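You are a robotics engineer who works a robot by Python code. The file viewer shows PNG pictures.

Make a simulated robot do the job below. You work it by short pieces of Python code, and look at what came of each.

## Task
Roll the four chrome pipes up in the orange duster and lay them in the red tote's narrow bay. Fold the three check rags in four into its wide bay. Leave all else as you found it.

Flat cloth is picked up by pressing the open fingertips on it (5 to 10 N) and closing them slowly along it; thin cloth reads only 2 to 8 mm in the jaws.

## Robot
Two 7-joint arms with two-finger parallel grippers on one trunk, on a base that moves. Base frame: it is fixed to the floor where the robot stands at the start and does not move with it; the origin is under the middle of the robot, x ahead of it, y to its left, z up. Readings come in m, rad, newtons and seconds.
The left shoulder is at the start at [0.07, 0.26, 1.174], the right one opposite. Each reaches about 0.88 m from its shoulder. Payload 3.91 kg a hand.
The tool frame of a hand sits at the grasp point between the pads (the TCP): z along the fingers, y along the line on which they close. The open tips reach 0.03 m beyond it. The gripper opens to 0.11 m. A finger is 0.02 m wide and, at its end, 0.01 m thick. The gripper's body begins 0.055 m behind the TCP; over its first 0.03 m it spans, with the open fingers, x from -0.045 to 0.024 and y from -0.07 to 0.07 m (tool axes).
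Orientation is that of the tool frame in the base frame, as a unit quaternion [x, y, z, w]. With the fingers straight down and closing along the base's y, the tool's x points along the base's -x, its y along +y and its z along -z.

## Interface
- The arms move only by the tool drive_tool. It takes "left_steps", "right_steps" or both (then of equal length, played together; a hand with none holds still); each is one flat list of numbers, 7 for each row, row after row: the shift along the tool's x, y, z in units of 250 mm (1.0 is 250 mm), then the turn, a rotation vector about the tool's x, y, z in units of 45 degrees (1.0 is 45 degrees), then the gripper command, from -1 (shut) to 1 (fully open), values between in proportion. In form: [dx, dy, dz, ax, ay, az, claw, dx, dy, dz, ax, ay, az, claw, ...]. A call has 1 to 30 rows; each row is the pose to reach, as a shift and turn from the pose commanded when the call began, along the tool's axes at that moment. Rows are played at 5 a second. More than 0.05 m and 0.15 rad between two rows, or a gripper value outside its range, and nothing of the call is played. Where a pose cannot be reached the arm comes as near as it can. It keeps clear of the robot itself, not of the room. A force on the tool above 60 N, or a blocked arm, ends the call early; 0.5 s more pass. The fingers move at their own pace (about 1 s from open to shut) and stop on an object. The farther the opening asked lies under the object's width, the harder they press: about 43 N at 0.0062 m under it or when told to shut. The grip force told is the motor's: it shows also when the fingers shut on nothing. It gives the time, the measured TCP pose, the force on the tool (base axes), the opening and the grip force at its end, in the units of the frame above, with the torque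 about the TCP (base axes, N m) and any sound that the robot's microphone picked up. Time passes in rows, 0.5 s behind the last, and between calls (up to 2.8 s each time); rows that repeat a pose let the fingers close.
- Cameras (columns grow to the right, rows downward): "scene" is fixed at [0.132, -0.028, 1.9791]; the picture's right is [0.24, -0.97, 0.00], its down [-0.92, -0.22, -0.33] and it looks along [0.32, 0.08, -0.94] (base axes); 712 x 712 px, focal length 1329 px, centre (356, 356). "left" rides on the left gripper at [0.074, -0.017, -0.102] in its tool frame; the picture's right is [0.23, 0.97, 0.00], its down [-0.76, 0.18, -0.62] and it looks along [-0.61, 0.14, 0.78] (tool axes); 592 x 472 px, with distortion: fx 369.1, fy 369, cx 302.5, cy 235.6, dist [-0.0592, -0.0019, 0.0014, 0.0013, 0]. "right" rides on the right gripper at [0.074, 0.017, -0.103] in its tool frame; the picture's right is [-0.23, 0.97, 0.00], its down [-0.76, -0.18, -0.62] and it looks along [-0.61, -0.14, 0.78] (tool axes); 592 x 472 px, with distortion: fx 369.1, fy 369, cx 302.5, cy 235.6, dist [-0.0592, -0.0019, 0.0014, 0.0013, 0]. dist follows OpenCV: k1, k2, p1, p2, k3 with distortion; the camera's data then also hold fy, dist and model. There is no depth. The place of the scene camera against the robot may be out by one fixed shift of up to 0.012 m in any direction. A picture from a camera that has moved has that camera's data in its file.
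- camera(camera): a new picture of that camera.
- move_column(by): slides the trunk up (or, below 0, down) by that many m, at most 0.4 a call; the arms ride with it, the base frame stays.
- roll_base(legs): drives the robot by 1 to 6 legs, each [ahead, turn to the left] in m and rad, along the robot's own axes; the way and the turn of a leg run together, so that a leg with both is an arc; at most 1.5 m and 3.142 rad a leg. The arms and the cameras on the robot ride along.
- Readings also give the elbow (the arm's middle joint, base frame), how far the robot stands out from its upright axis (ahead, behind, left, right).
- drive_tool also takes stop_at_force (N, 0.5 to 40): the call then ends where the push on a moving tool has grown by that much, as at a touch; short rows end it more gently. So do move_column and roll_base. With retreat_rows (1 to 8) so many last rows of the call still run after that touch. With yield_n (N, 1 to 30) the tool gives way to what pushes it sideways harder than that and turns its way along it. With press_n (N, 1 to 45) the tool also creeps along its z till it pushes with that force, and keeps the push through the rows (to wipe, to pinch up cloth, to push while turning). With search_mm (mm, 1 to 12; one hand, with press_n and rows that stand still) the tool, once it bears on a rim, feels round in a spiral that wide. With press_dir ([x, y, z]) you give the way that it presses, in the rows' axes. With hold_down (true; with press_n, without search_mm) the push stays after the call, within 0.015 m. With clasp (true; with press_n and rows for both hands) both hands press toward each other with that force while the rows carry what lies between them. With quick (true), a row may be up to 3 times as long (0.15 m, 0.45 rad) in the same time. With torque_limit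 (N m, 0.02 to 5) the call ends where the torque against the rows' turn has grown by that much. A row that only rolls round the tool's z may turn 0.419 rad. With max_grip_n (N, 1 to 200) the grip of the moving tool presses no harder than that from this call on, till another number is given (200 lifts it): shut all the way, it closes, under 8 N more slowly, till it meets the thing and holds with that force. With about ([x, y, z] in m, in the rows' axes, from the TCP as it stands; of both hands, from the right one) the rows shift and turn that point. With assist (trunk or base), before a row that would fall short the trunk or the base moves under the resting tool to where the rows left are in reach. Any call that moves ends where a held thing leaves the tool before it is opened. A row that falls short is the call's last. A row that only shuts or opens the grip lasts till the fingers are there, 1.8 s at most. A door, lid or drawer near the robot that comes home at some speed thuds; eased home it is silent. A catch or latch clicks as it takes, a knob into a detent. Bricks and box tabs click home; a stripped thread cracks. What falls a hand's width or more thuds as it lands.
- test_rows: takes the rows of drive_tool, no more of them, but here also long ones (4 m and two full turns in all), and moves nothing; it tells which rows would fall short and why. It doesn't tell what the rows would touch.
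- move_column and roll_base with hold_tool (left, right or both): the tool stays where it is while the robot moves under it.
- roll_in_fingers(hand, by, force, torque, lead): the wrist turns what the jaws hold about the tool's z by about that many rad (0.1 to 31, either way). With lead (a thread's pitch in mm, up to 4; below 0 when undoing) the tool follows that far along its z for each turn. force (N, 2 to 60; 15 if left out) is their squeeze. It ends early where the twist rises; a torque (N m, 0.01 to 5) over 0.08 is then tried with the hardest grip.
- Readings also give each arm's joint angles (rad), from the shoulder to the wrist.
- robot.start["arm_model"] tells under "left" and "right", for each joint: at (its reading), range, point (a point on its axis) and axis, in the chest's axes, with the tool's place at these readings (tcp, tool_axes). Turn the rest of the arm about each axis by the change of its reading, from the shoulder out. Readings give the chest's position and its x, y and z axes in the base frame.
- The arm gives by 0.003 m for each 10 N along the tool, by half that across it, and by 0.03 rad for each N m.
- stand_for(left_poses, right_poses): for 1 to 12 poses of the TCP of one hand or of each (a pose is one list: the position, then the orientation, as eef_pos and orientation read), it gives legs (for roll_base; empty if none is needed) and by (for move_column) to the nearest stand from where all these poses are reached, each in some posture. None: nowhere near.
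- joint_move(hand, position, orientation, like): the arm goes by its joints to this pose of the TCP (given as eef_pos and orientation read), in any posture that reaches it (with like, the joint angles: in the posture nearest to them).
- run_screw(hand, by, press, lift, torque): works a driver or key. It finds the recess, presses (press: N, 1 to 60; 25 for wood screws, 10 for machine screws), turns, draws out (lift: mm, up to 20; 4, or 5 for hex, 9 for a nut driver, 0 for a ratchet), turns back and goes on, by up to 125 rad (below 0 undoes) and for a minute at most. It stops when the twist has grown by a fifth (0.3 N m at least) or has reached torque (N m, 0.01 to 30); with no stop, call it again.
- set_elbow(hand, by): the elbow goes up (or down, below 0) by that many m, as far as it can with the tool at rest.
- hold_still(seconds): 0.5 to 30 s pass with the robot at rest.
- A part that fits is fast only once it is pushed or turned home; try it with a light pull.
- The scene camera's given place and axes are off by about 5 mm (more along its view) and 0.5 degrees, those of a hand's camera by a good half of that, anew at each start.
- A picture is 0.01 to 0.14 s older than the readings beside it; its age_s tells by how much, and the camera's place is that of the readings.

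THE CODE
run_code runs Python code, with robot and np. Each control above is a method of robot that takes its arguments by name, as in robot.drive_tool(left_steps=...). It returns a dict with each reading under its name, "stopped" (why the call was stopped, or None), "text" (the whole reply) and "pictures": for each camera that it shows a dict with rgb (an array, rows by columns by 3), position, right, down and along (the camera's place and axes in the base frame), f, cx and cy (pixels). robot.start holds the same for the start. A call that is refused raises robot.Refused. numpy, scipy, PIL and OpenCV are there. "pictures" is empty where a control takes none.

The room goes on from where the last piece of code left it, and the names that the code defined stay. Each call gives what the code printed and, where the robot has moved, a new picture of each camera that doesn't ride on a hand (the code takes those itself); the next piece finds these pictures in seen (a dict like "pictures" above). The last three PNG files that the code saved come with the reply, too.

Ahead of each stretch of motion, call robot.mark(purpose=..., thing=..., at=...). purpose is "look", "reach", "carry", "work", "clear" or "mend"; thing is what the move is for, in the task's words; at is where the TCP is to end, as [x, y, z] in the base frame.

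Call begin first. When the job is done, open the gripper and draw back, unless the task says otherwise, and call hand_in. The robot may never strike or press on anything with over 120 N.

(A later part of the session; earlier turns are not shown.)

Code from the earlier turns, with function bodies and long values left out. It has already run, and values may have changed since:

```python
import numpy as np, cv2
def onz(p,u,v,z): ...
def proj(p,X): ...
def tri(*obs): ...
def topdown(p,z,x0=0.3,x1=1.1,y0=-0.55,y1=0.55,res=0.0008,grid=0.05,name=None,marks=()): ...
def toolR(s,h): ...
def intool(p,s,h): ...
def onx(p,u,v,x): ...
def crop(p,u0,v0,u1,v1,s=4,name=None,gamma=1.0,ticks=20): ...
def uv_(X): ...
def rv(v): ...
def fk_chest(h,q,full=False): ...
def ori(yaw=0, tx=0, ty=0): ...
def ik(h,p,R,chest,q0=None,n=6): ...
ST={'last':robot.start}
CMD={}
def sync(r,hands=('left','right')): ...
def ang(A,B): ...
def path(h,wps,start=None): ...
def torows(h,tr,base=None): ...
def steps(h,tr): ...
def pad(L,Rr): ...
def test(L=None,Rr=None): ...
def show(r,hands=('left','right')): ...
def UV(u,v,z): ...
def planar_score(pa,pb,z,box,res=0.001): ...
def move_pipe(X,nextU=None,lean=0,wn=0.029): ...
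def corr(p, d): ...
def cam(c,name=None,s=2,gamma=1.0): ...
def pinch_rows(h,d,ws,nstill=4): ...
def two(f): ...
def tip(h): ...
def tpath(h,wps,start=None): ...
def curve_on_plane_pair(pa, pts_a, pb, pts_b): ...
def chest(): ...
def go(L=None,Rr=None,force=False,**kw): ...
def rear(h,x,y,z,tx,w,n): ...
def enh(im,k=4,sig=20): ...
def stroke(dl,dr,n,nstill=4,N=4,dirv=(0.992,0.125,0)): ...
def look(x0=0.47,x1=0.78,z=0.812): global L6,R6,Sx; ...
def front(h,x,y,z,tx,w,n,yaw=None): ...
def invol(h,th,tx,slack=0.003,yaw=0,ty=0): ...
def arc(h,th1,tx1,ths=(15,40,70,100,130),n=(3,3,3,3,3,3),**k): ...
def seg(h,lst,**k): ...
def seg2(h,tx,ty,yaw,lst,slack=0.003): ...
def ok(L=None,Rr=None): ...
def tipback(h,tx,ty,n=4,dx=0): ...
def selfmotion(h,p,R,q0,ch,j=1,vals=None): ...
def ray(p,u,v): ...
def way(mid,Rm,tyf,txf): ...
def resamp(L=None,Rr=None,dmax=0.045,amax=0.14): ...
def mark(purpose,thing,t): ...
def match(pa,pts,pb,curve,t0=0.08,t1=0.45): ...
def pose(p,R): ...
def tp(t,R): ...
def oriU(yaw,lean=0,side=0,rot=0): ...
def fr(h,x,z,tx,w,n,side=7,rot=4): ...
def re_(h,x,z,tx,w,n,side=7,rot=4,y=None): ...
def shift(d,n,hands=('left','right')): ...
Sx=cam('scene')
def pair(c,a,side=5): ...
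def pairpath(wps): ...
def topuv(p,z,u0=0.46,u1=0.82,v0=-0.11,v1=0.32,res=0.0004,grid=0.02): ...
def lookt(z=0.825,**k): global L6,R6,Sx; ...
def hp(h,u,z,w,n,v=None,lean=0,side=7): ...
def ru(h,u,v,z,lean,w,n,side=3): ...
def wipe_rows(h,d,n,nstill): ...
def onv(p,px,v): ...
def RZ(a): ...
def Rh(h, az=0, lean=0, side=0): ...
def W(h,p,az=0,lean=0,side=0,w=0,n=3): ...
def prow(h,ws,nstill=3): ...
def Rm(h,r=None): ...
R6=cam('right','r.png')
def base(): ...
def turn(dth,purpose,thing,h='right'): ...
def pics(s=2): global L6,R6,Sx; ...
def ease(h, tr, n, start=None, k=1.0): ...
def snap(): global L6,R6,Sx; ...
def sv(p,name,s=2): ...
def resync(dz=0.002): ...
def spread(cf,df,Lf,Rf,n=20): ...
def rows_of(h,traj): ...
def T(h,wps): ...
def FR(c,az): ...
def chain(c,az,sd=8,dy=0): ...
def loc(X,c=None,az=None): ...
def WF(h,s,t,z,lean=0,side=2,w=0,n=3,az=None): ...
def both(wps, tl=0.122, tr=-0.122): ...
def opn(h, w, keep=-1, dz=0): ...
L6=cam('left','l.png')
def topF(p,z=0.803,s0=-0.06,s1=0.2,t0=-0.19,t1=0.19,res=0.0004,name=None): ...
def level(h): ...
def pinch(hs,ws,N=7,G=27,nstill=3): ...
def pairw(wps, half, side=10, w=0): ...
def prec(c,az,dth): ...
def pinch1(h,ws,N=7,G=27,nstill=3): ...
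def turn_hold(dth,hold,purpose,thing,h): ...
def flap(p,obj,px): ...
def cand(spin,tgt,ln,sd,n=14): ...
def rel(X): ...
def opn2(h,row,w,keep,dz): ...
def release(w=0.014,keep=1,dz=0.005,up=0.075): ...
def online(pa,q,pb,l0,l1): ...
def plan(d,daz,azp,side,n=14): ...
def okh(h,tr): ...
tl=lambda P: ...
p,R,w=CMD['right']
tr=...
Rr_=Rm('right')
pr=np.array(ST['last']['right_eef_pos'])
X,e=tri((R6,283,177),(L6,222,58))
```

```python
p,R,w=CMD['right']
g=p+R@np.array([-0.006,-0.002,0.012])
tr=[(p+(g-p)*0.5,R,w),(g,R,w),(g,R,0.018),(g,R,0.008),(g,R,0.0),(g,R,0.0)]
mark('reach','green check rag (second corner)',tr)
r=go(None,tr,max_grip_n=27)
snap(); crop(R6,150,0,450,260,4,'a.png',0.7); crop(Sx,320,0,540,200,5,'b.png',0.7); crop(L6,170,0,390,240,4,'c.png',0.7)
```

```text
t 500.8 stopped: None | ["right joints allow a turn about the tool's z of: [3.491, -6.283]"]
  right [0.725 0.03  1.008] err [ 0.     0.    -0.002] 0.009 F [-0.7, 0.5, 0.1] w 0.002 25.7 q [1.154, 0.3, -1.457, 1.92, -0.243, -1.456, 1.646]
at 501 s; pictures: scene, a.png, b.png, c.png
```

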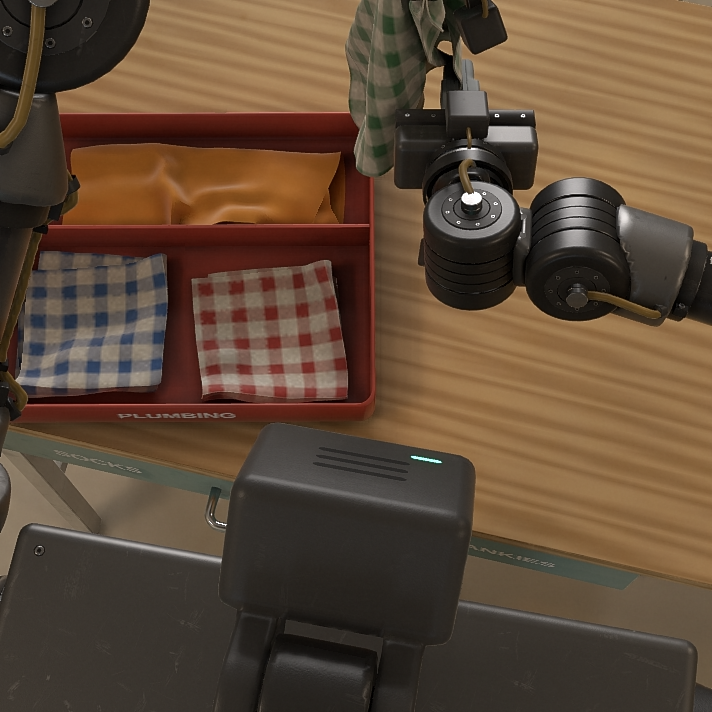

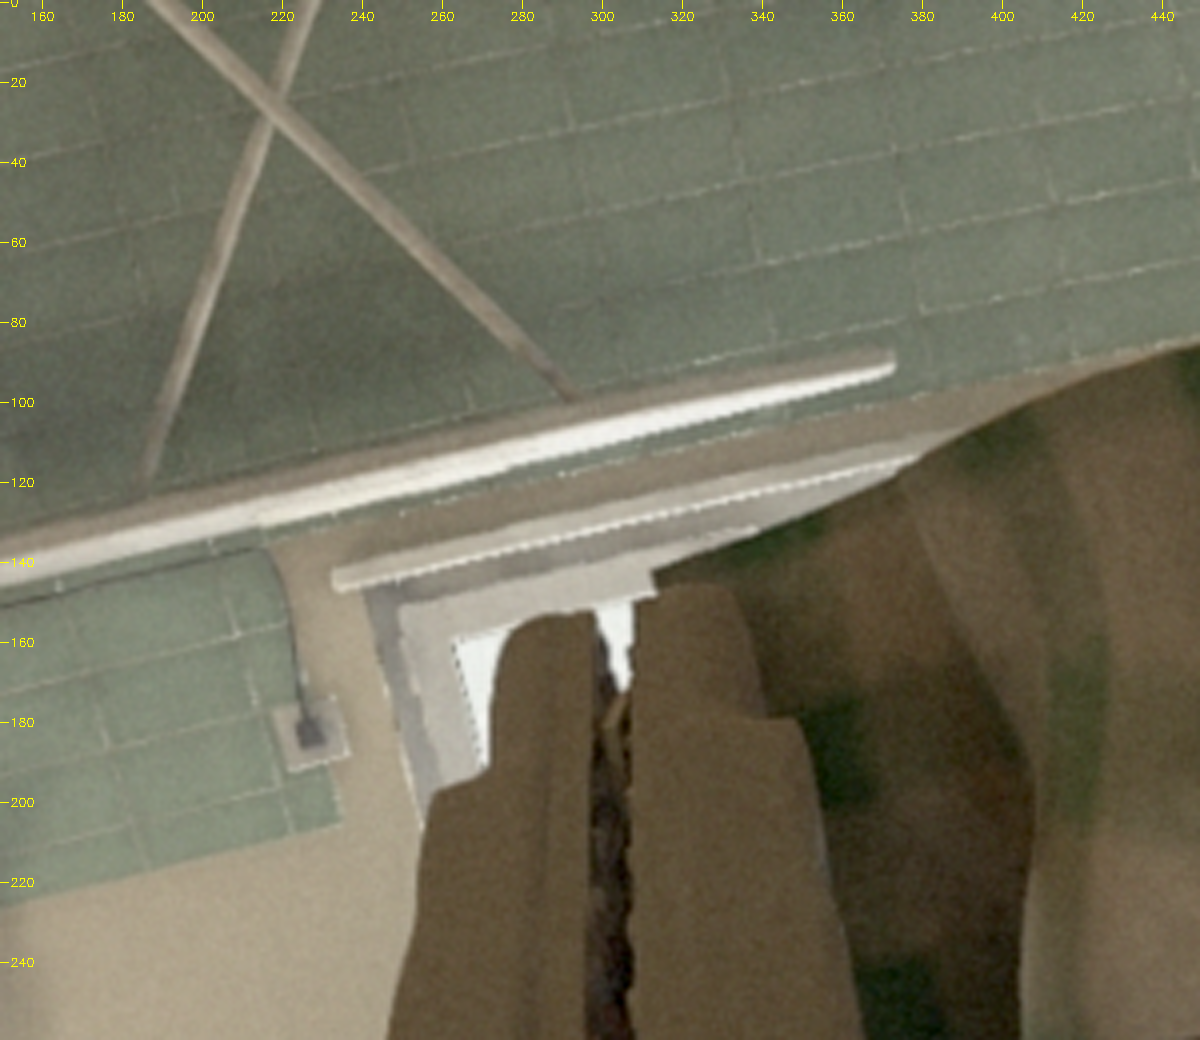

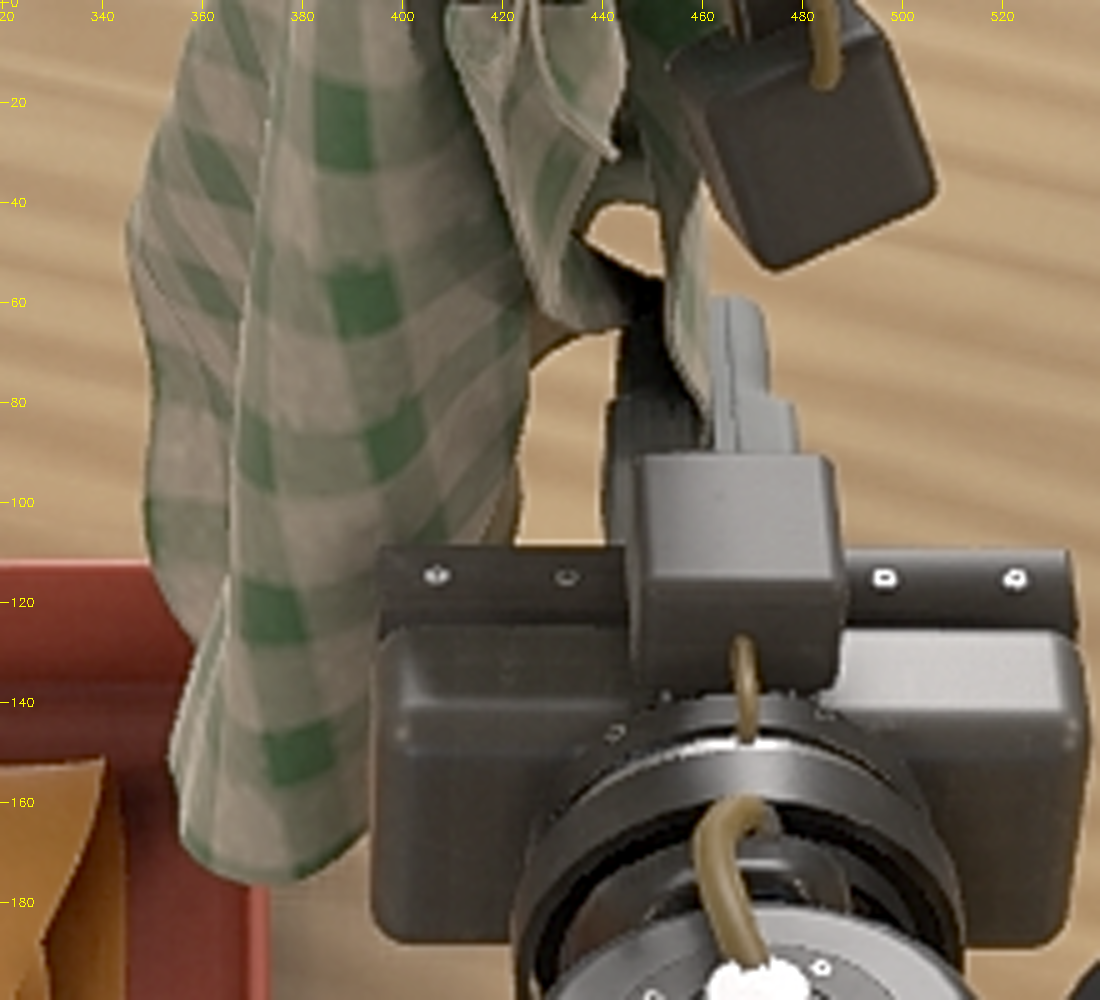

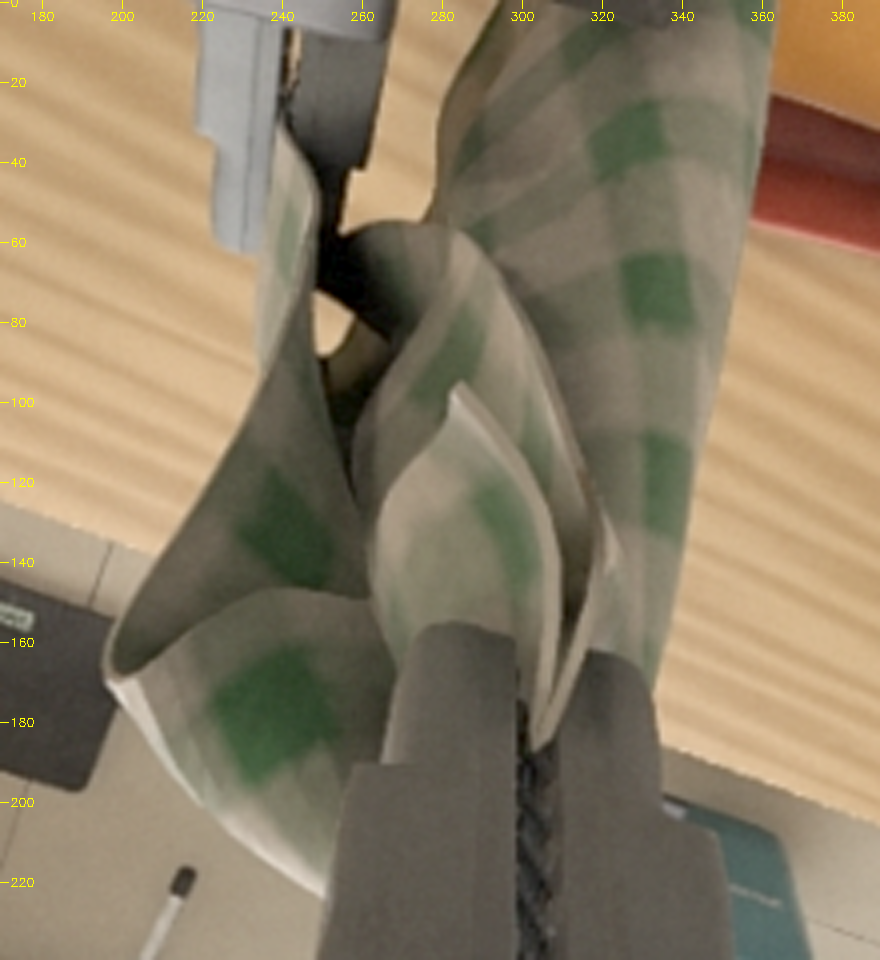

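```python
AZ=-16; C0=(0.58,-0.10); F=FR(C0,AZ)
print(tip('left'),tip('right'),np.linalg.norm(tip('left')-tip('right')))
L,Rr=spread(F(-0.012,0,1.098),F(0,0.195,-0.024)-F(0,0,0),Rh('left',AZ,4,2),Rh('right',AZ,4,2),n=25)
print(steps('left',L),steps('right',Rr)); print(ok(L,Rr)[1][:700])
```

```text
[0.698 0.064 1.177] [0.751 0.037 0.999] 0.18799340508499593
(np.float64(0.011), np.float64(0.143)) (np.float64(0.0225), np.float64(0.101))
every row is in reach
at 501 s; pictures: scene
```

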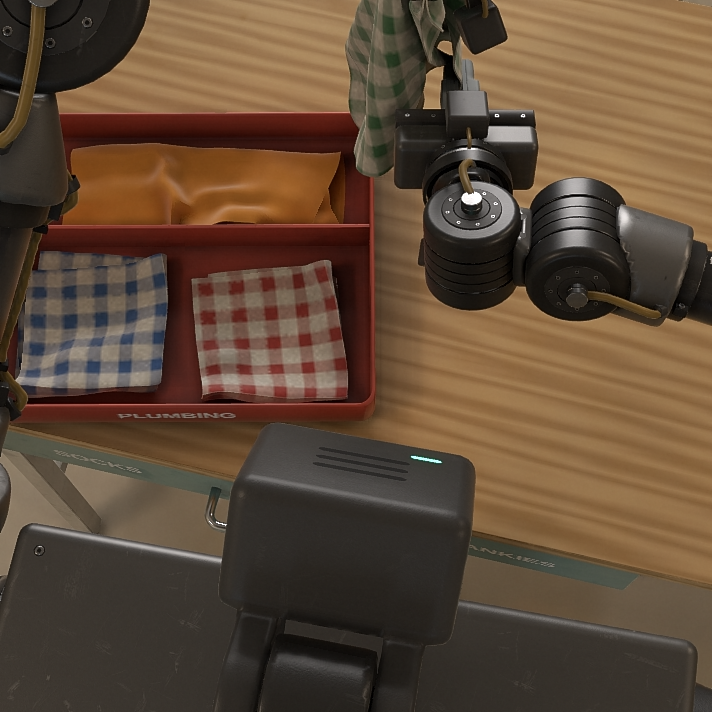

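```python
mark('work','green check rag (spread for folding)',L)
r=go(L,Rr)
snap(); crop(R6,100,0,500,300,3,'a.png',0.7); crop(L6,100,0,500,300,3,'c.png',0.7); crop(Sx,380,100,712,400,3,'b.png',0.7)
```

```text
t 507.7 stopped: None | ["left joints allow a turn about the tool's z of: [3.316, -1.571]", "right joints allow a turn about the tool's z of: [0.873, -5.061]"]
  left [ 0.594 -0.001  1.114] err [ 0.     0.001 -0.002] 0.007 F [-1.0, 0.1, -0.8] w 0.0023 26.1 q [2.299, -0.07, -2.047, 1.724, -0.888, 0.571, 1.503]
  right [ 0.54  -0.19   1.138] err [ 0.     0.001 -0.002] 0.011 F [-0.4, 0.4, -0.2] w 0.002 25.6 q [2.33, 0.588, -1.874, 2.306, -1.243, 0.475, 2.066]
at 510 s; pictures: scene, a.png, c.png, b.png
```

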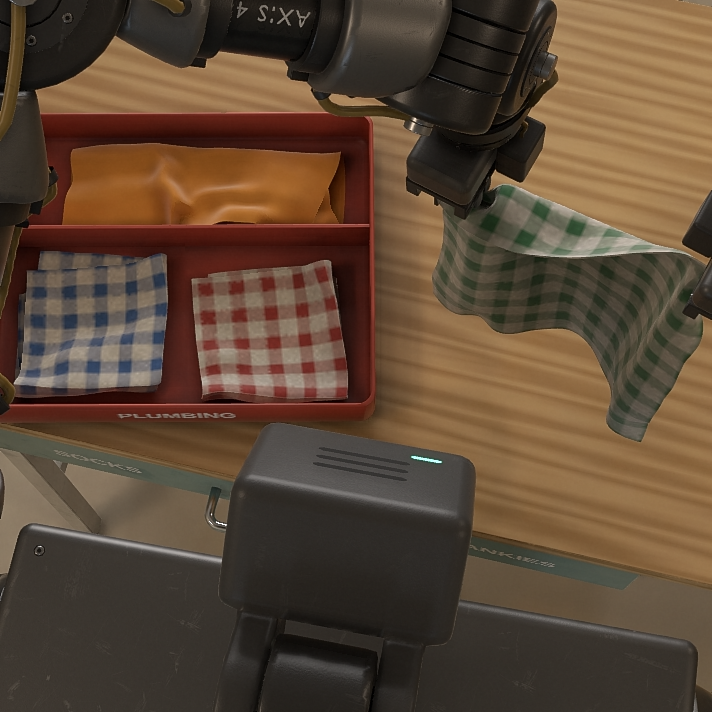

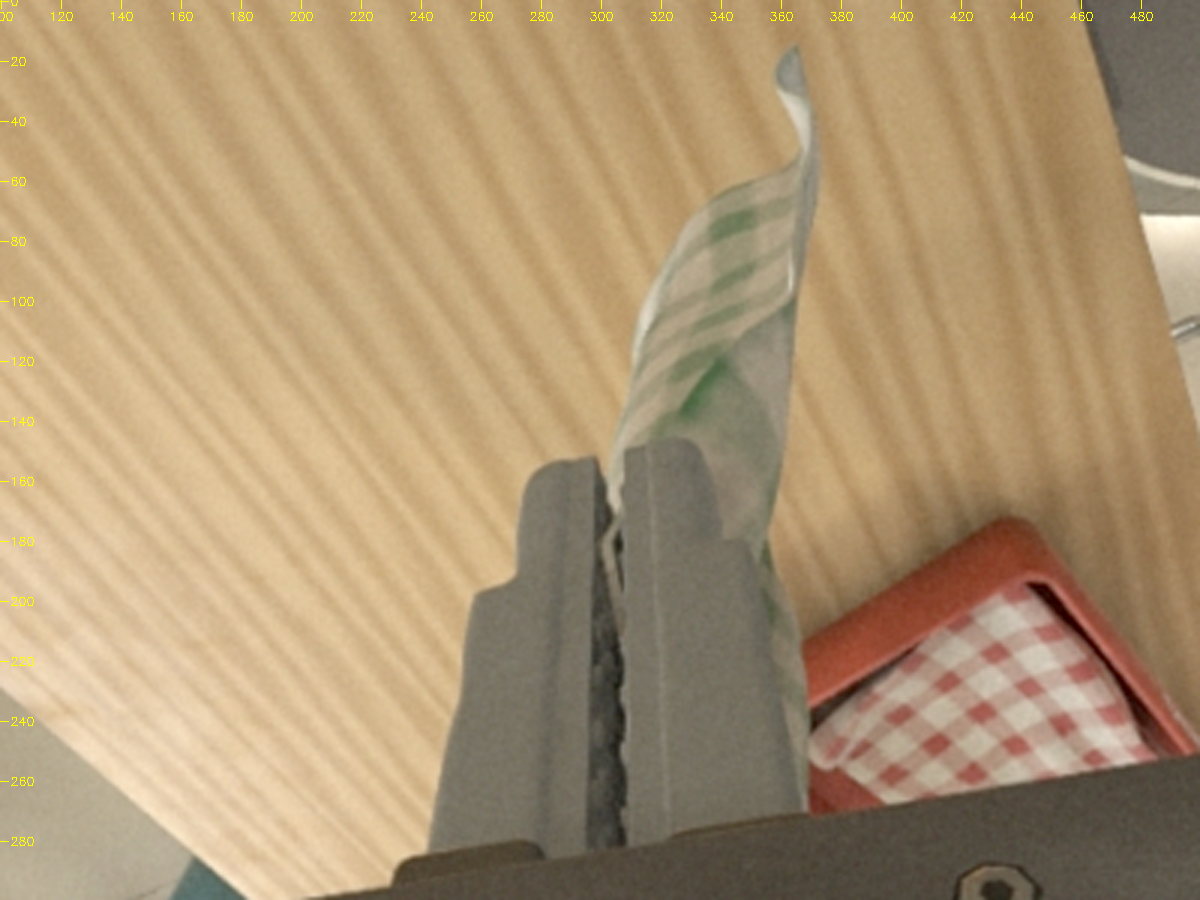

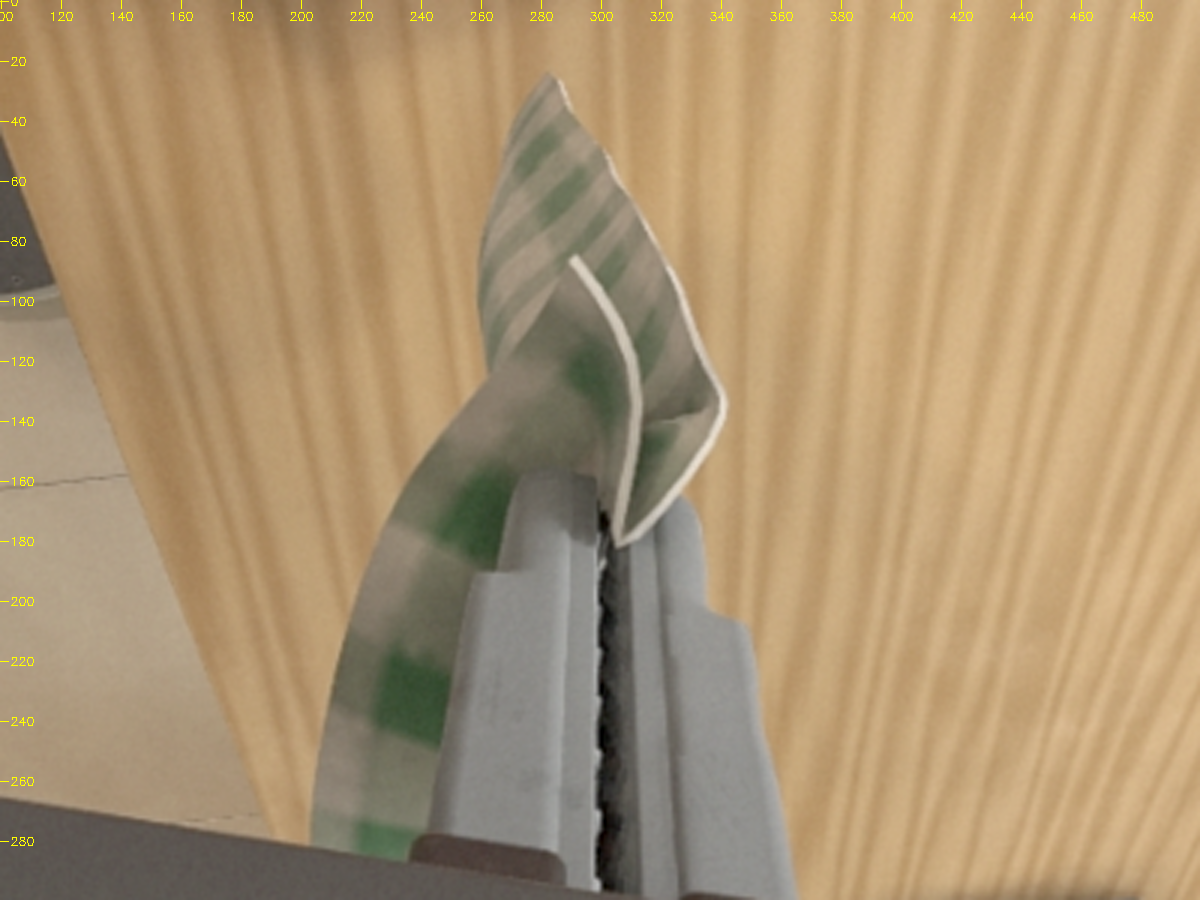

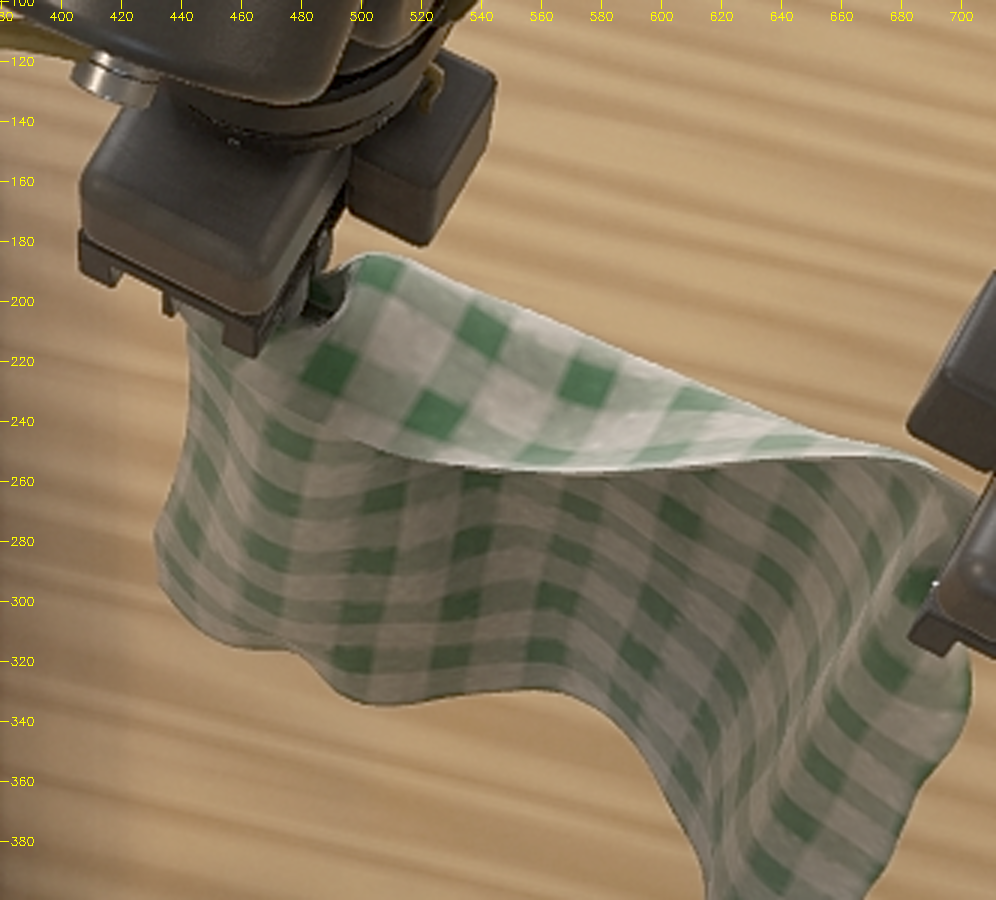

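```python
crop(Sx,420,170,712,460,4,'b.png',0.7)
for a in (((L6,284,24),(Sx,432,281)),((R6,365,15),(Sx,641,441)),((R6,365,15),(Sx,608,423)),((L6,291,86),(Sx,476,212))):
    X,e=tri(*a); print(X,e,loc(X).round(3))
print(loc(tip('left')),loc(tip('right')))
```

```text
[0.595 0.017 0.878] [0.0013, 0.0013] [-0.018  0.116  0.878]
[ 0.494 -0.189  0.881] [0.0029, 0.0029] [-0.058 -0.109  0.882]
[ 0.504 -0.172  0.849] [0.0111, 0.0111] [-0.053 -0.091  0.849]
[ 0.602 -0.001  1.003] [0.0123, 0.0123] [-0.006  0.101  1.003]
[-0.012  0.098  1.086] [-0.012 -0.097  1.11 ]
at 510 s; pictures: b.png
```

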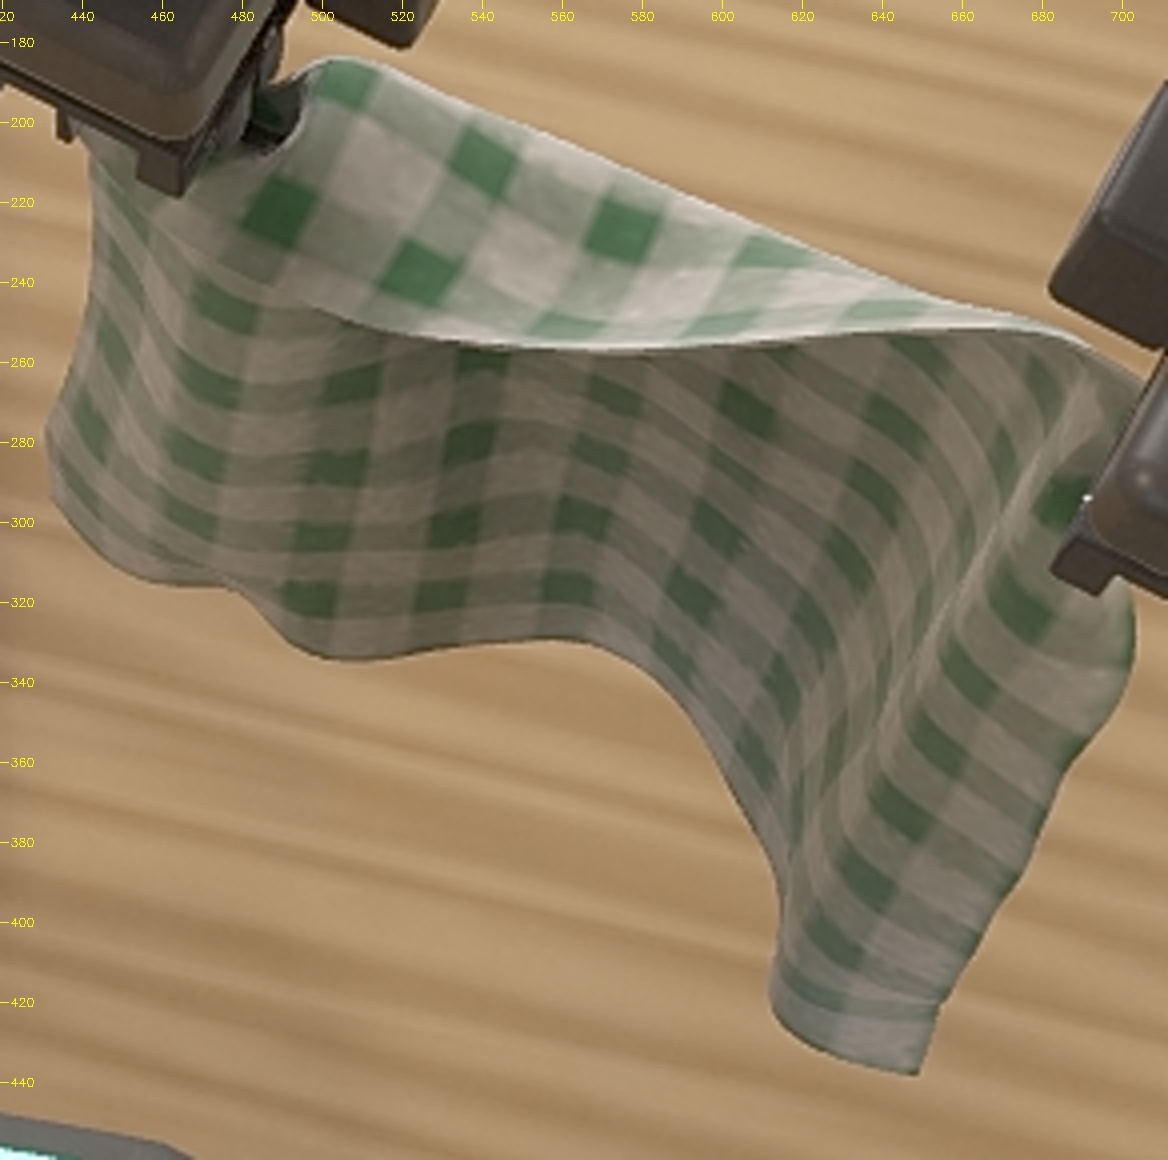

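```python
snap(); crop(R6,200,0,450,250,4,'a.png',0.7); crop(L6,180,0,430,250,4,'c.png',0.7); crop(Sx,420,170,712,460,4,'b.png',0.7)
```

```text
at 510 s; pictures: a.png, c.png, b.png
```

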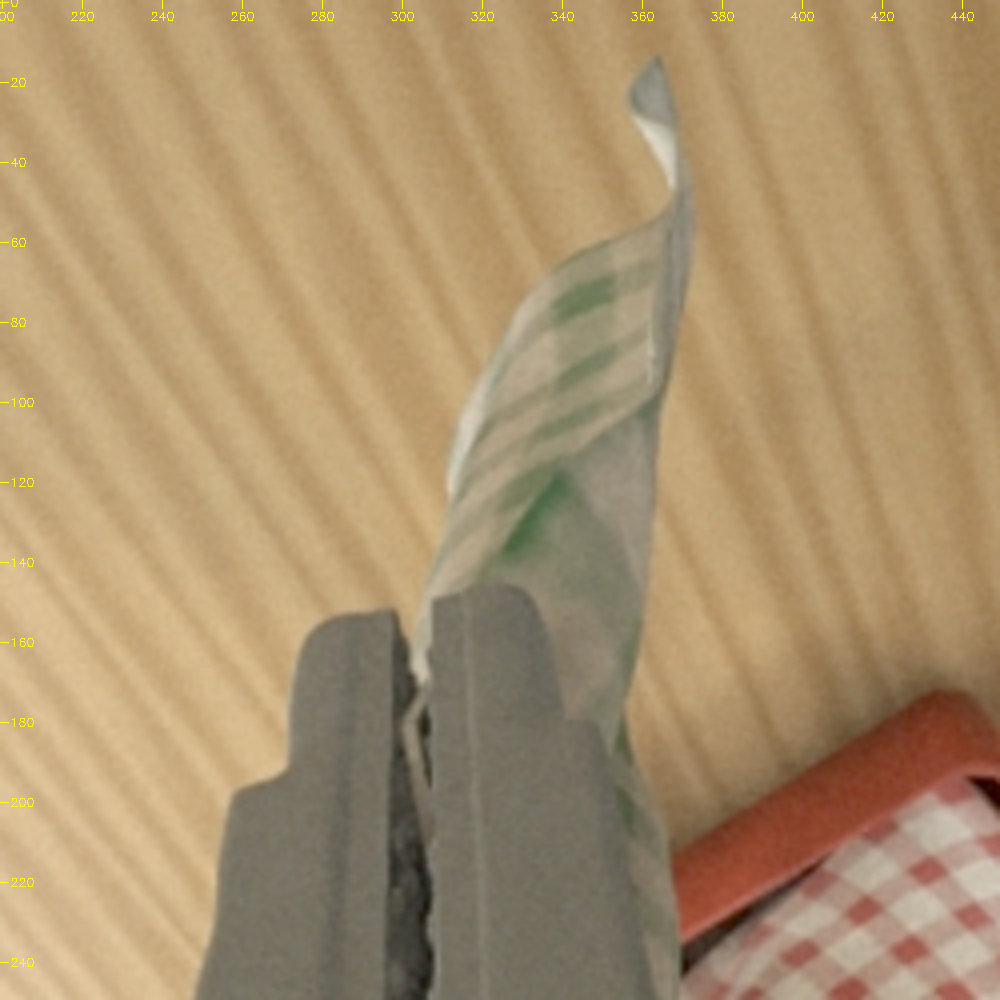

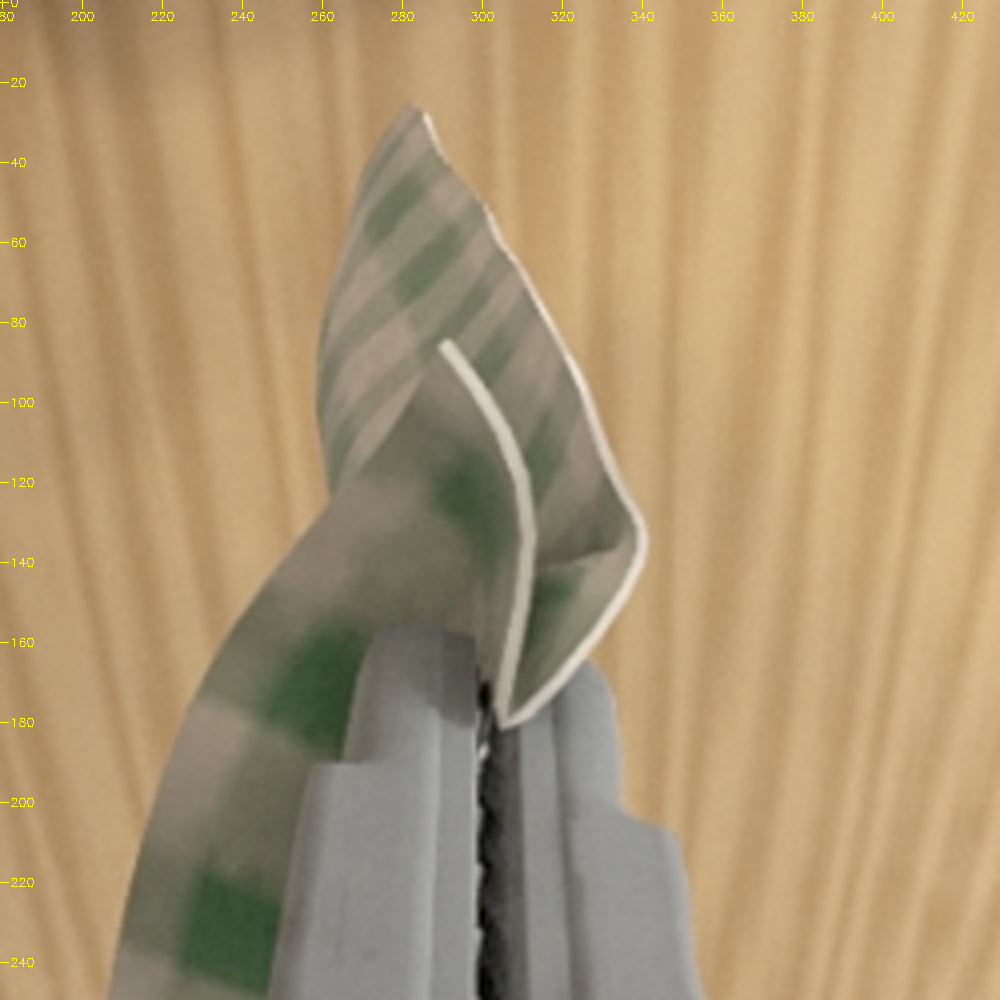

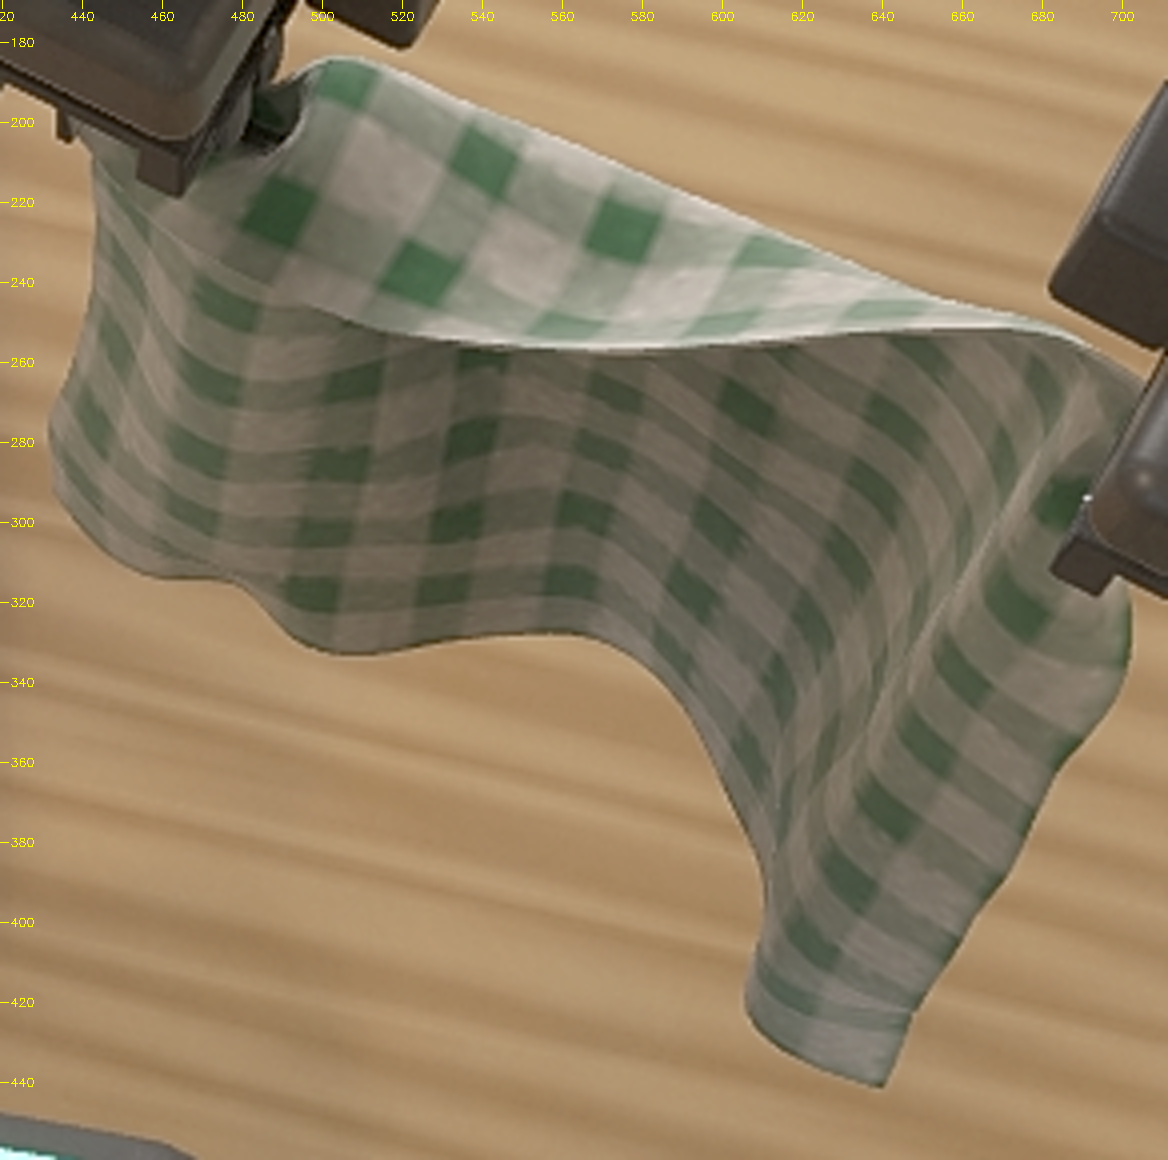

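```python
for a in (((L6,283,25),(Sx,433,277)),((R6,364,14),(Sx,640,441))):
    X,e=tri(*a); print(X,e,loc(X).round(3))
for sd in (-12,-8,-4):
    L=tpath('left',[WF('left',-0.004,0.106,1.066,4,2,n=6)]); Rr=tpath('right',[WF('right',-0.004,-0.106,1.088,4,sd,n=6)])
    print(sd,ok(L,Rr)[1][:300])
```

```text
[0.595 0.017 0.887] [0.002, 0.002] [-0.018  0.116  0.888]
[ 0.495 -0.189  0.877] [0.0024, 0.0024] [-0.057 -0.109  0.878]
-12 every row is in reach
-8 every row is in reach
-4 every row is in reach
at 510 s; pictures: scene
```

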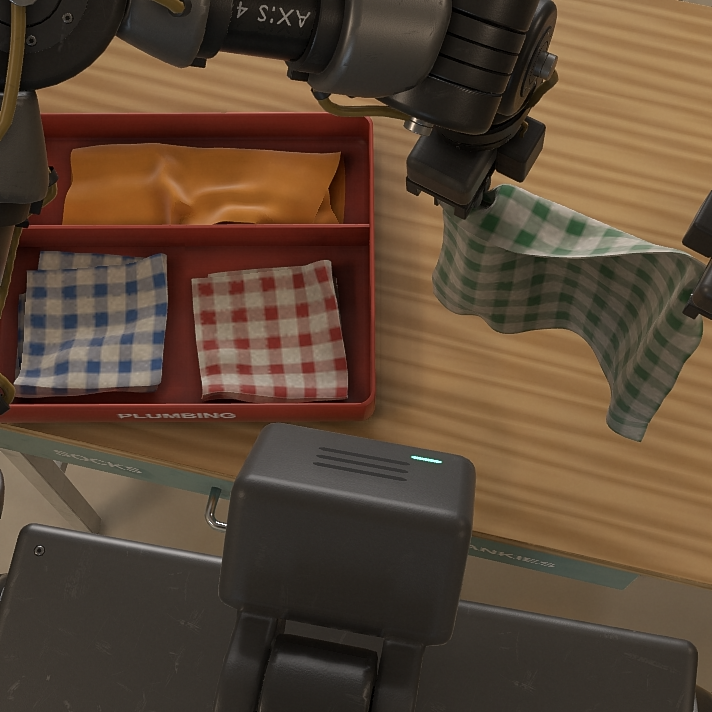

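```python
L=tpath('left',[WF('left',-0.008,0.104,1.026,4,2,n=6)]); Rr=tpath('right',[WF('right',-0.008,-0.109,1.062,4,-10,n=6)])
L=ease('left',L,7,k=0.8); Rr=ease('right',Rr,7,k=0.8)
mark('work','green check rag (first fold)',L)
r=go(L,Rr)
```

```text
t 511.4 stopped: None | ["left joints allow a turn about the tool's z of: [2.967, -1.571]", "right joints allow a turn about the tool's z of: [0.873, -5.061]"]
  left [0.599 0.005 1.054] err [ 0.     0.001 -0.002] 0.006 F [-0.9, -0.2, -0.4] w 0.0023 26.2 q [2.185, -0.082, -2.1, 1.751, -0.855, 0.436, 1.513]
  right [ 0.541 -0.197  1.089] err [-0.     0.    -0.002] 0.007 F [-0.4, 0.4, -0.1] w 0.002 26.5 q [2.281, 0.419, -2.032, 2.276, -1.241, 0.433, 2.087]
at 512 s; pictures: scene
```

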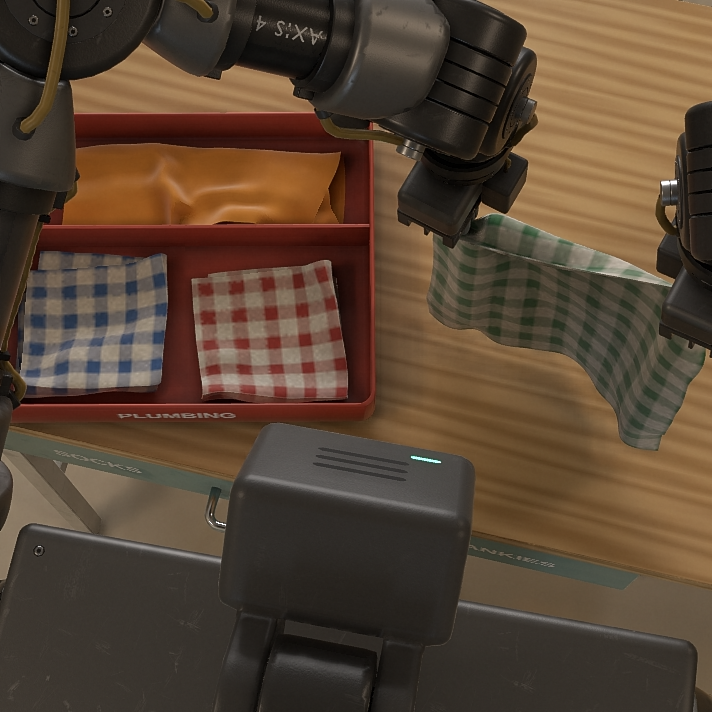

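```python
snap(); crop(R6,200,0,450,250,4,'a.png',0.7); crop(L6,180,0,430,250,4,'c.png',0.7); crop(Sx,420,170,712,460,4,'b.png',0.7)
```

```text
at 513 s; pictures: a.png, c.png, b.png
```

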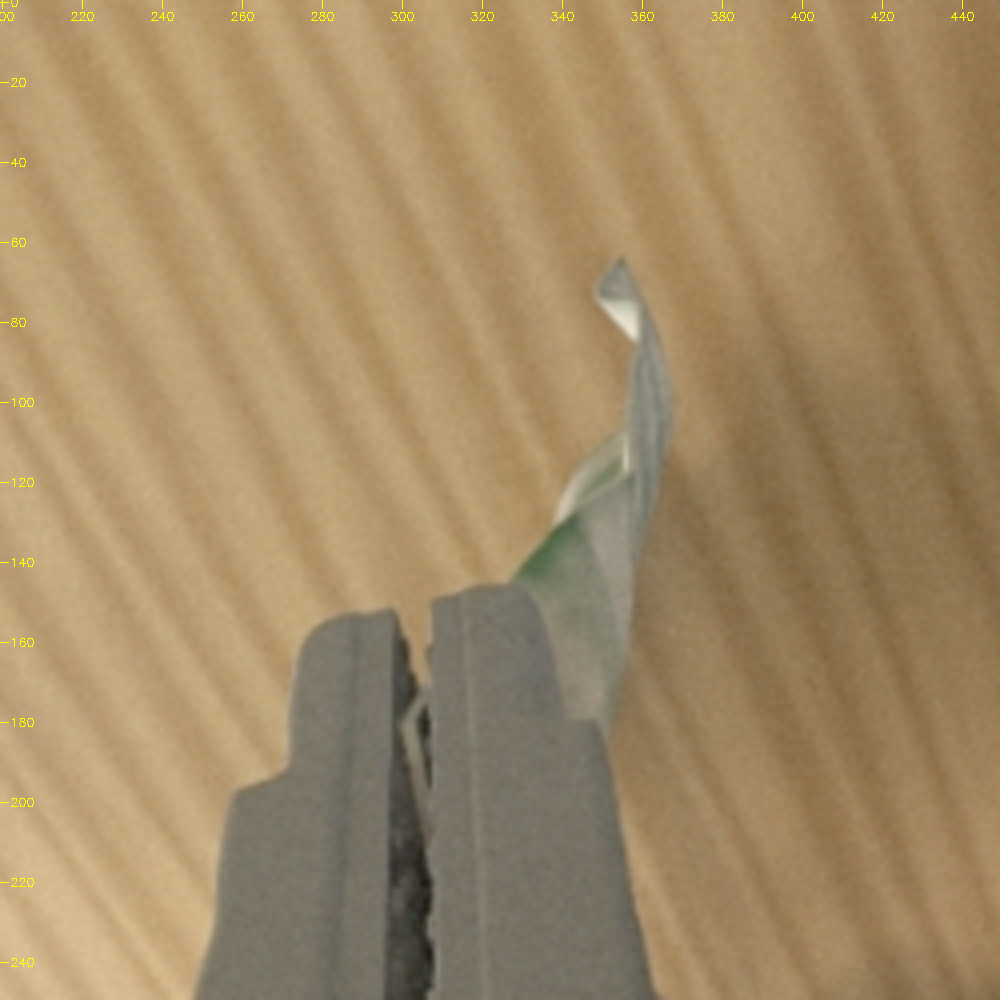

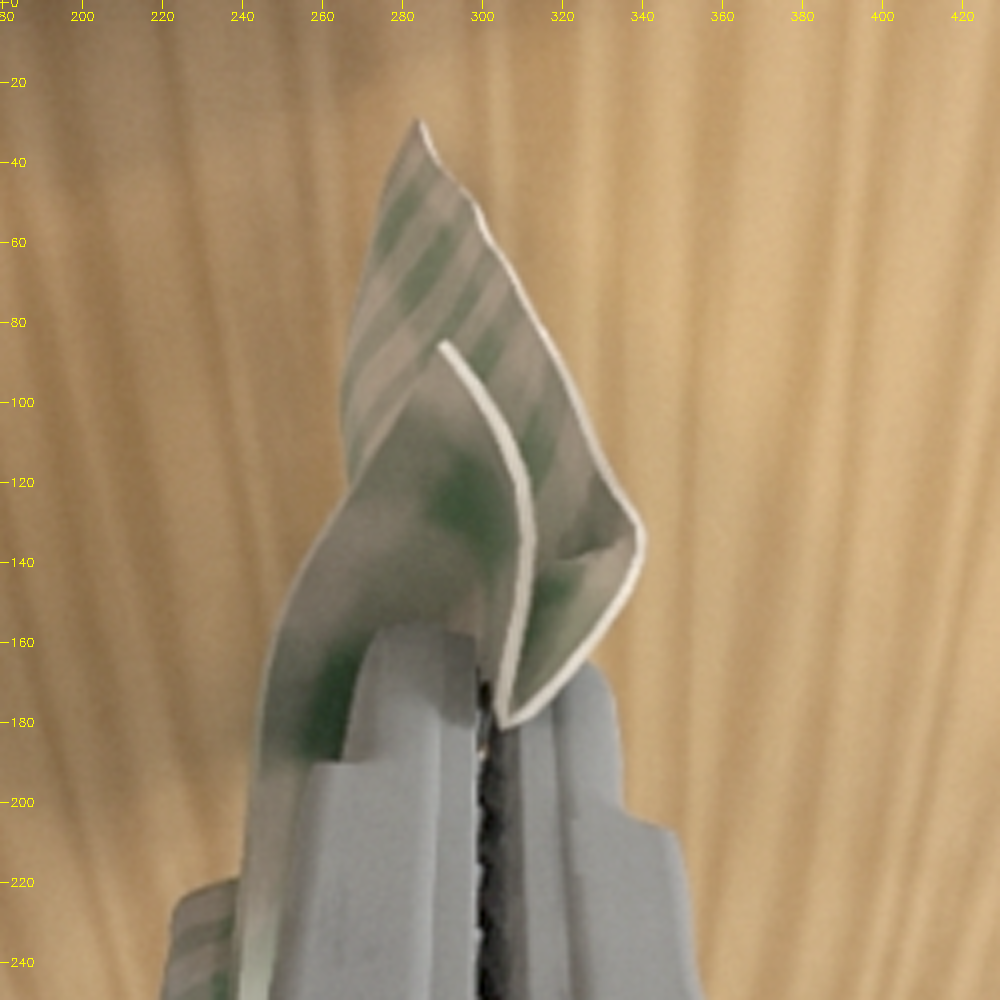

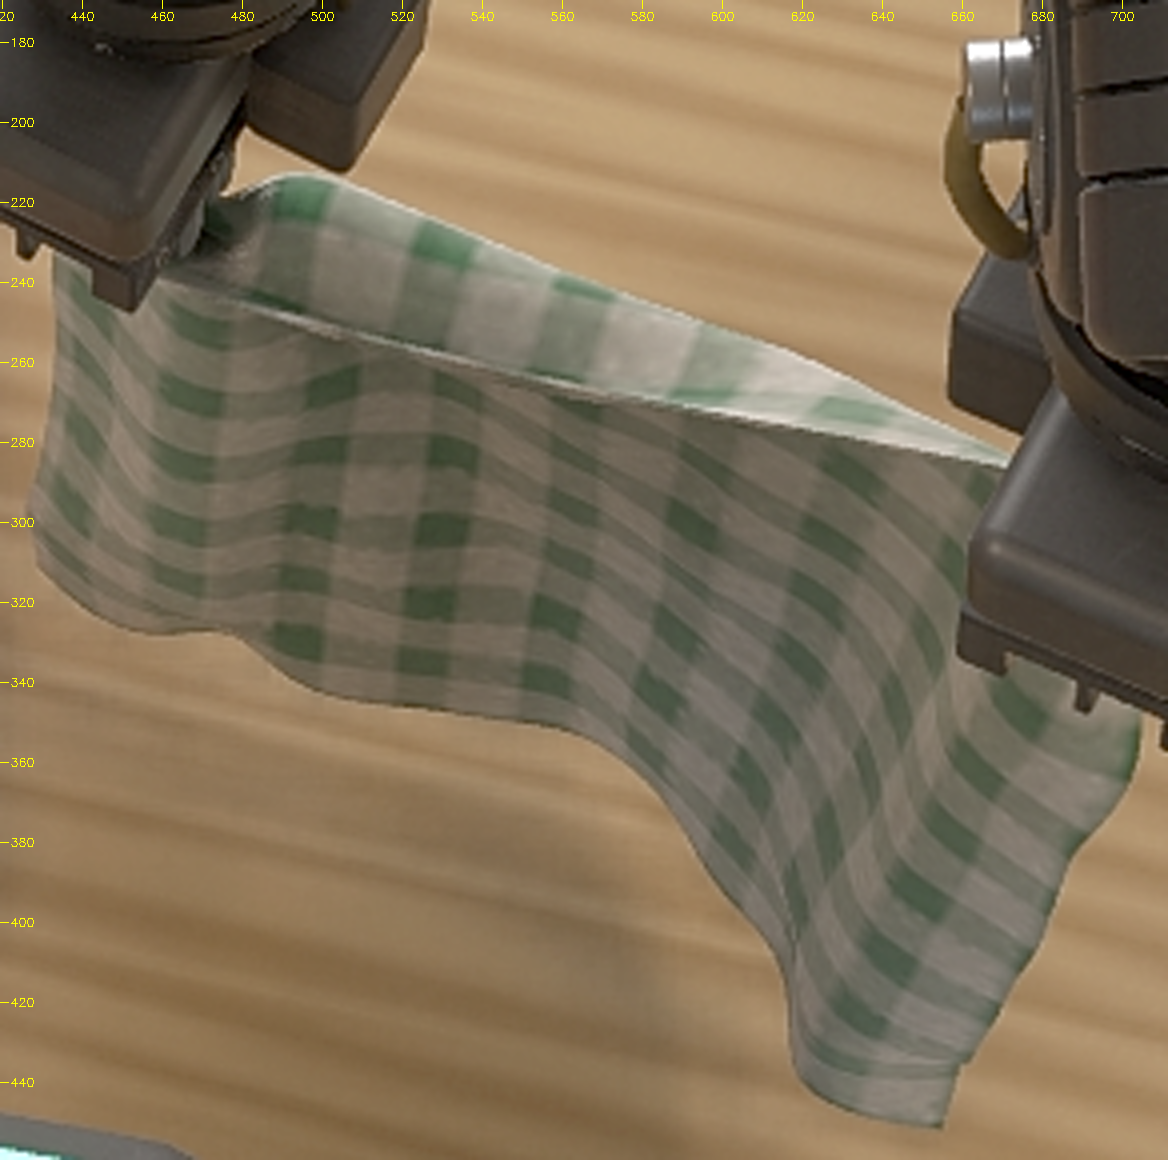

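```python
for a in (((L6,284.5,29.5),(Sx,427,297)),((R6,355,64),(Sx,655,451))):
    X,e=tri(*a); print(X,e,loc(X).round(3))
def toolx(p,h,q,x):
    R=Rm(h); pr=np.array(ST['last'][h+'_eef_pos']); o,d=ray(p,*q); o=R.T@(o-pr); d=R.T@d
    return (o+d*(x-o[0])/d[0]).round(4)
for x in (0.025,0.03,0.035):
    print(x,[toolx(L6,'left',q,x) for q in ((306,181),(312,135),(305,108),(291,85),(340,135))])
print([toolx(L6,'left',q,0.01) for q in ((298,158),)])
print([toolx(R6,'right',q,x) for q in ((301,180),(308,212)) for x in (0.004,0.008)])
```

```text
[0.6   0.019 0.826] [0.001, 0.001] [-0.014  0.12   0.826]
[ 0.507 -0.212  0.823] [0.0022, 0.0022] [-0.04  -0.128  0.823]
0.025 [array([ 0.025, -0.005, -0.014]), array([ 0.025, -0.003,  0.018]), array([ 0.025, -0.005,  0.043]), array([ 0.025, -0.012,  0.07 ]), array([0.025, 0.008, 0.024])]
0.03 [array([ 0.03 , -0.006, -0.023]), array([ 0.03 , -0.004,  0.006]), array([ 0.03 , -0.006,  0.029]), array([ 0.03 , -0.012,  0.052]), array([0.03 , 0.005, 0.011])]
0.035 [array([ 0.035, -0.008, -0.032]), array([ 0.035, -0.006, -0.006]), array([ 0.035, -0.008,  0.014]), array([ 0.035, -0.013,  0.035]), array([ 0.035,  0.003, -0.002])]
[array([ 0.01 , -0.005,  0.029])]
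[array([0.004, 0.001, 0.02 ]), array([0.008, 0.002, 0.013]), array([ 0.004,  0.003, -0.002]), array([ 0.008,  0.004, -0.008])]
at 513 s; pictures: none, as the robot has not moved
```

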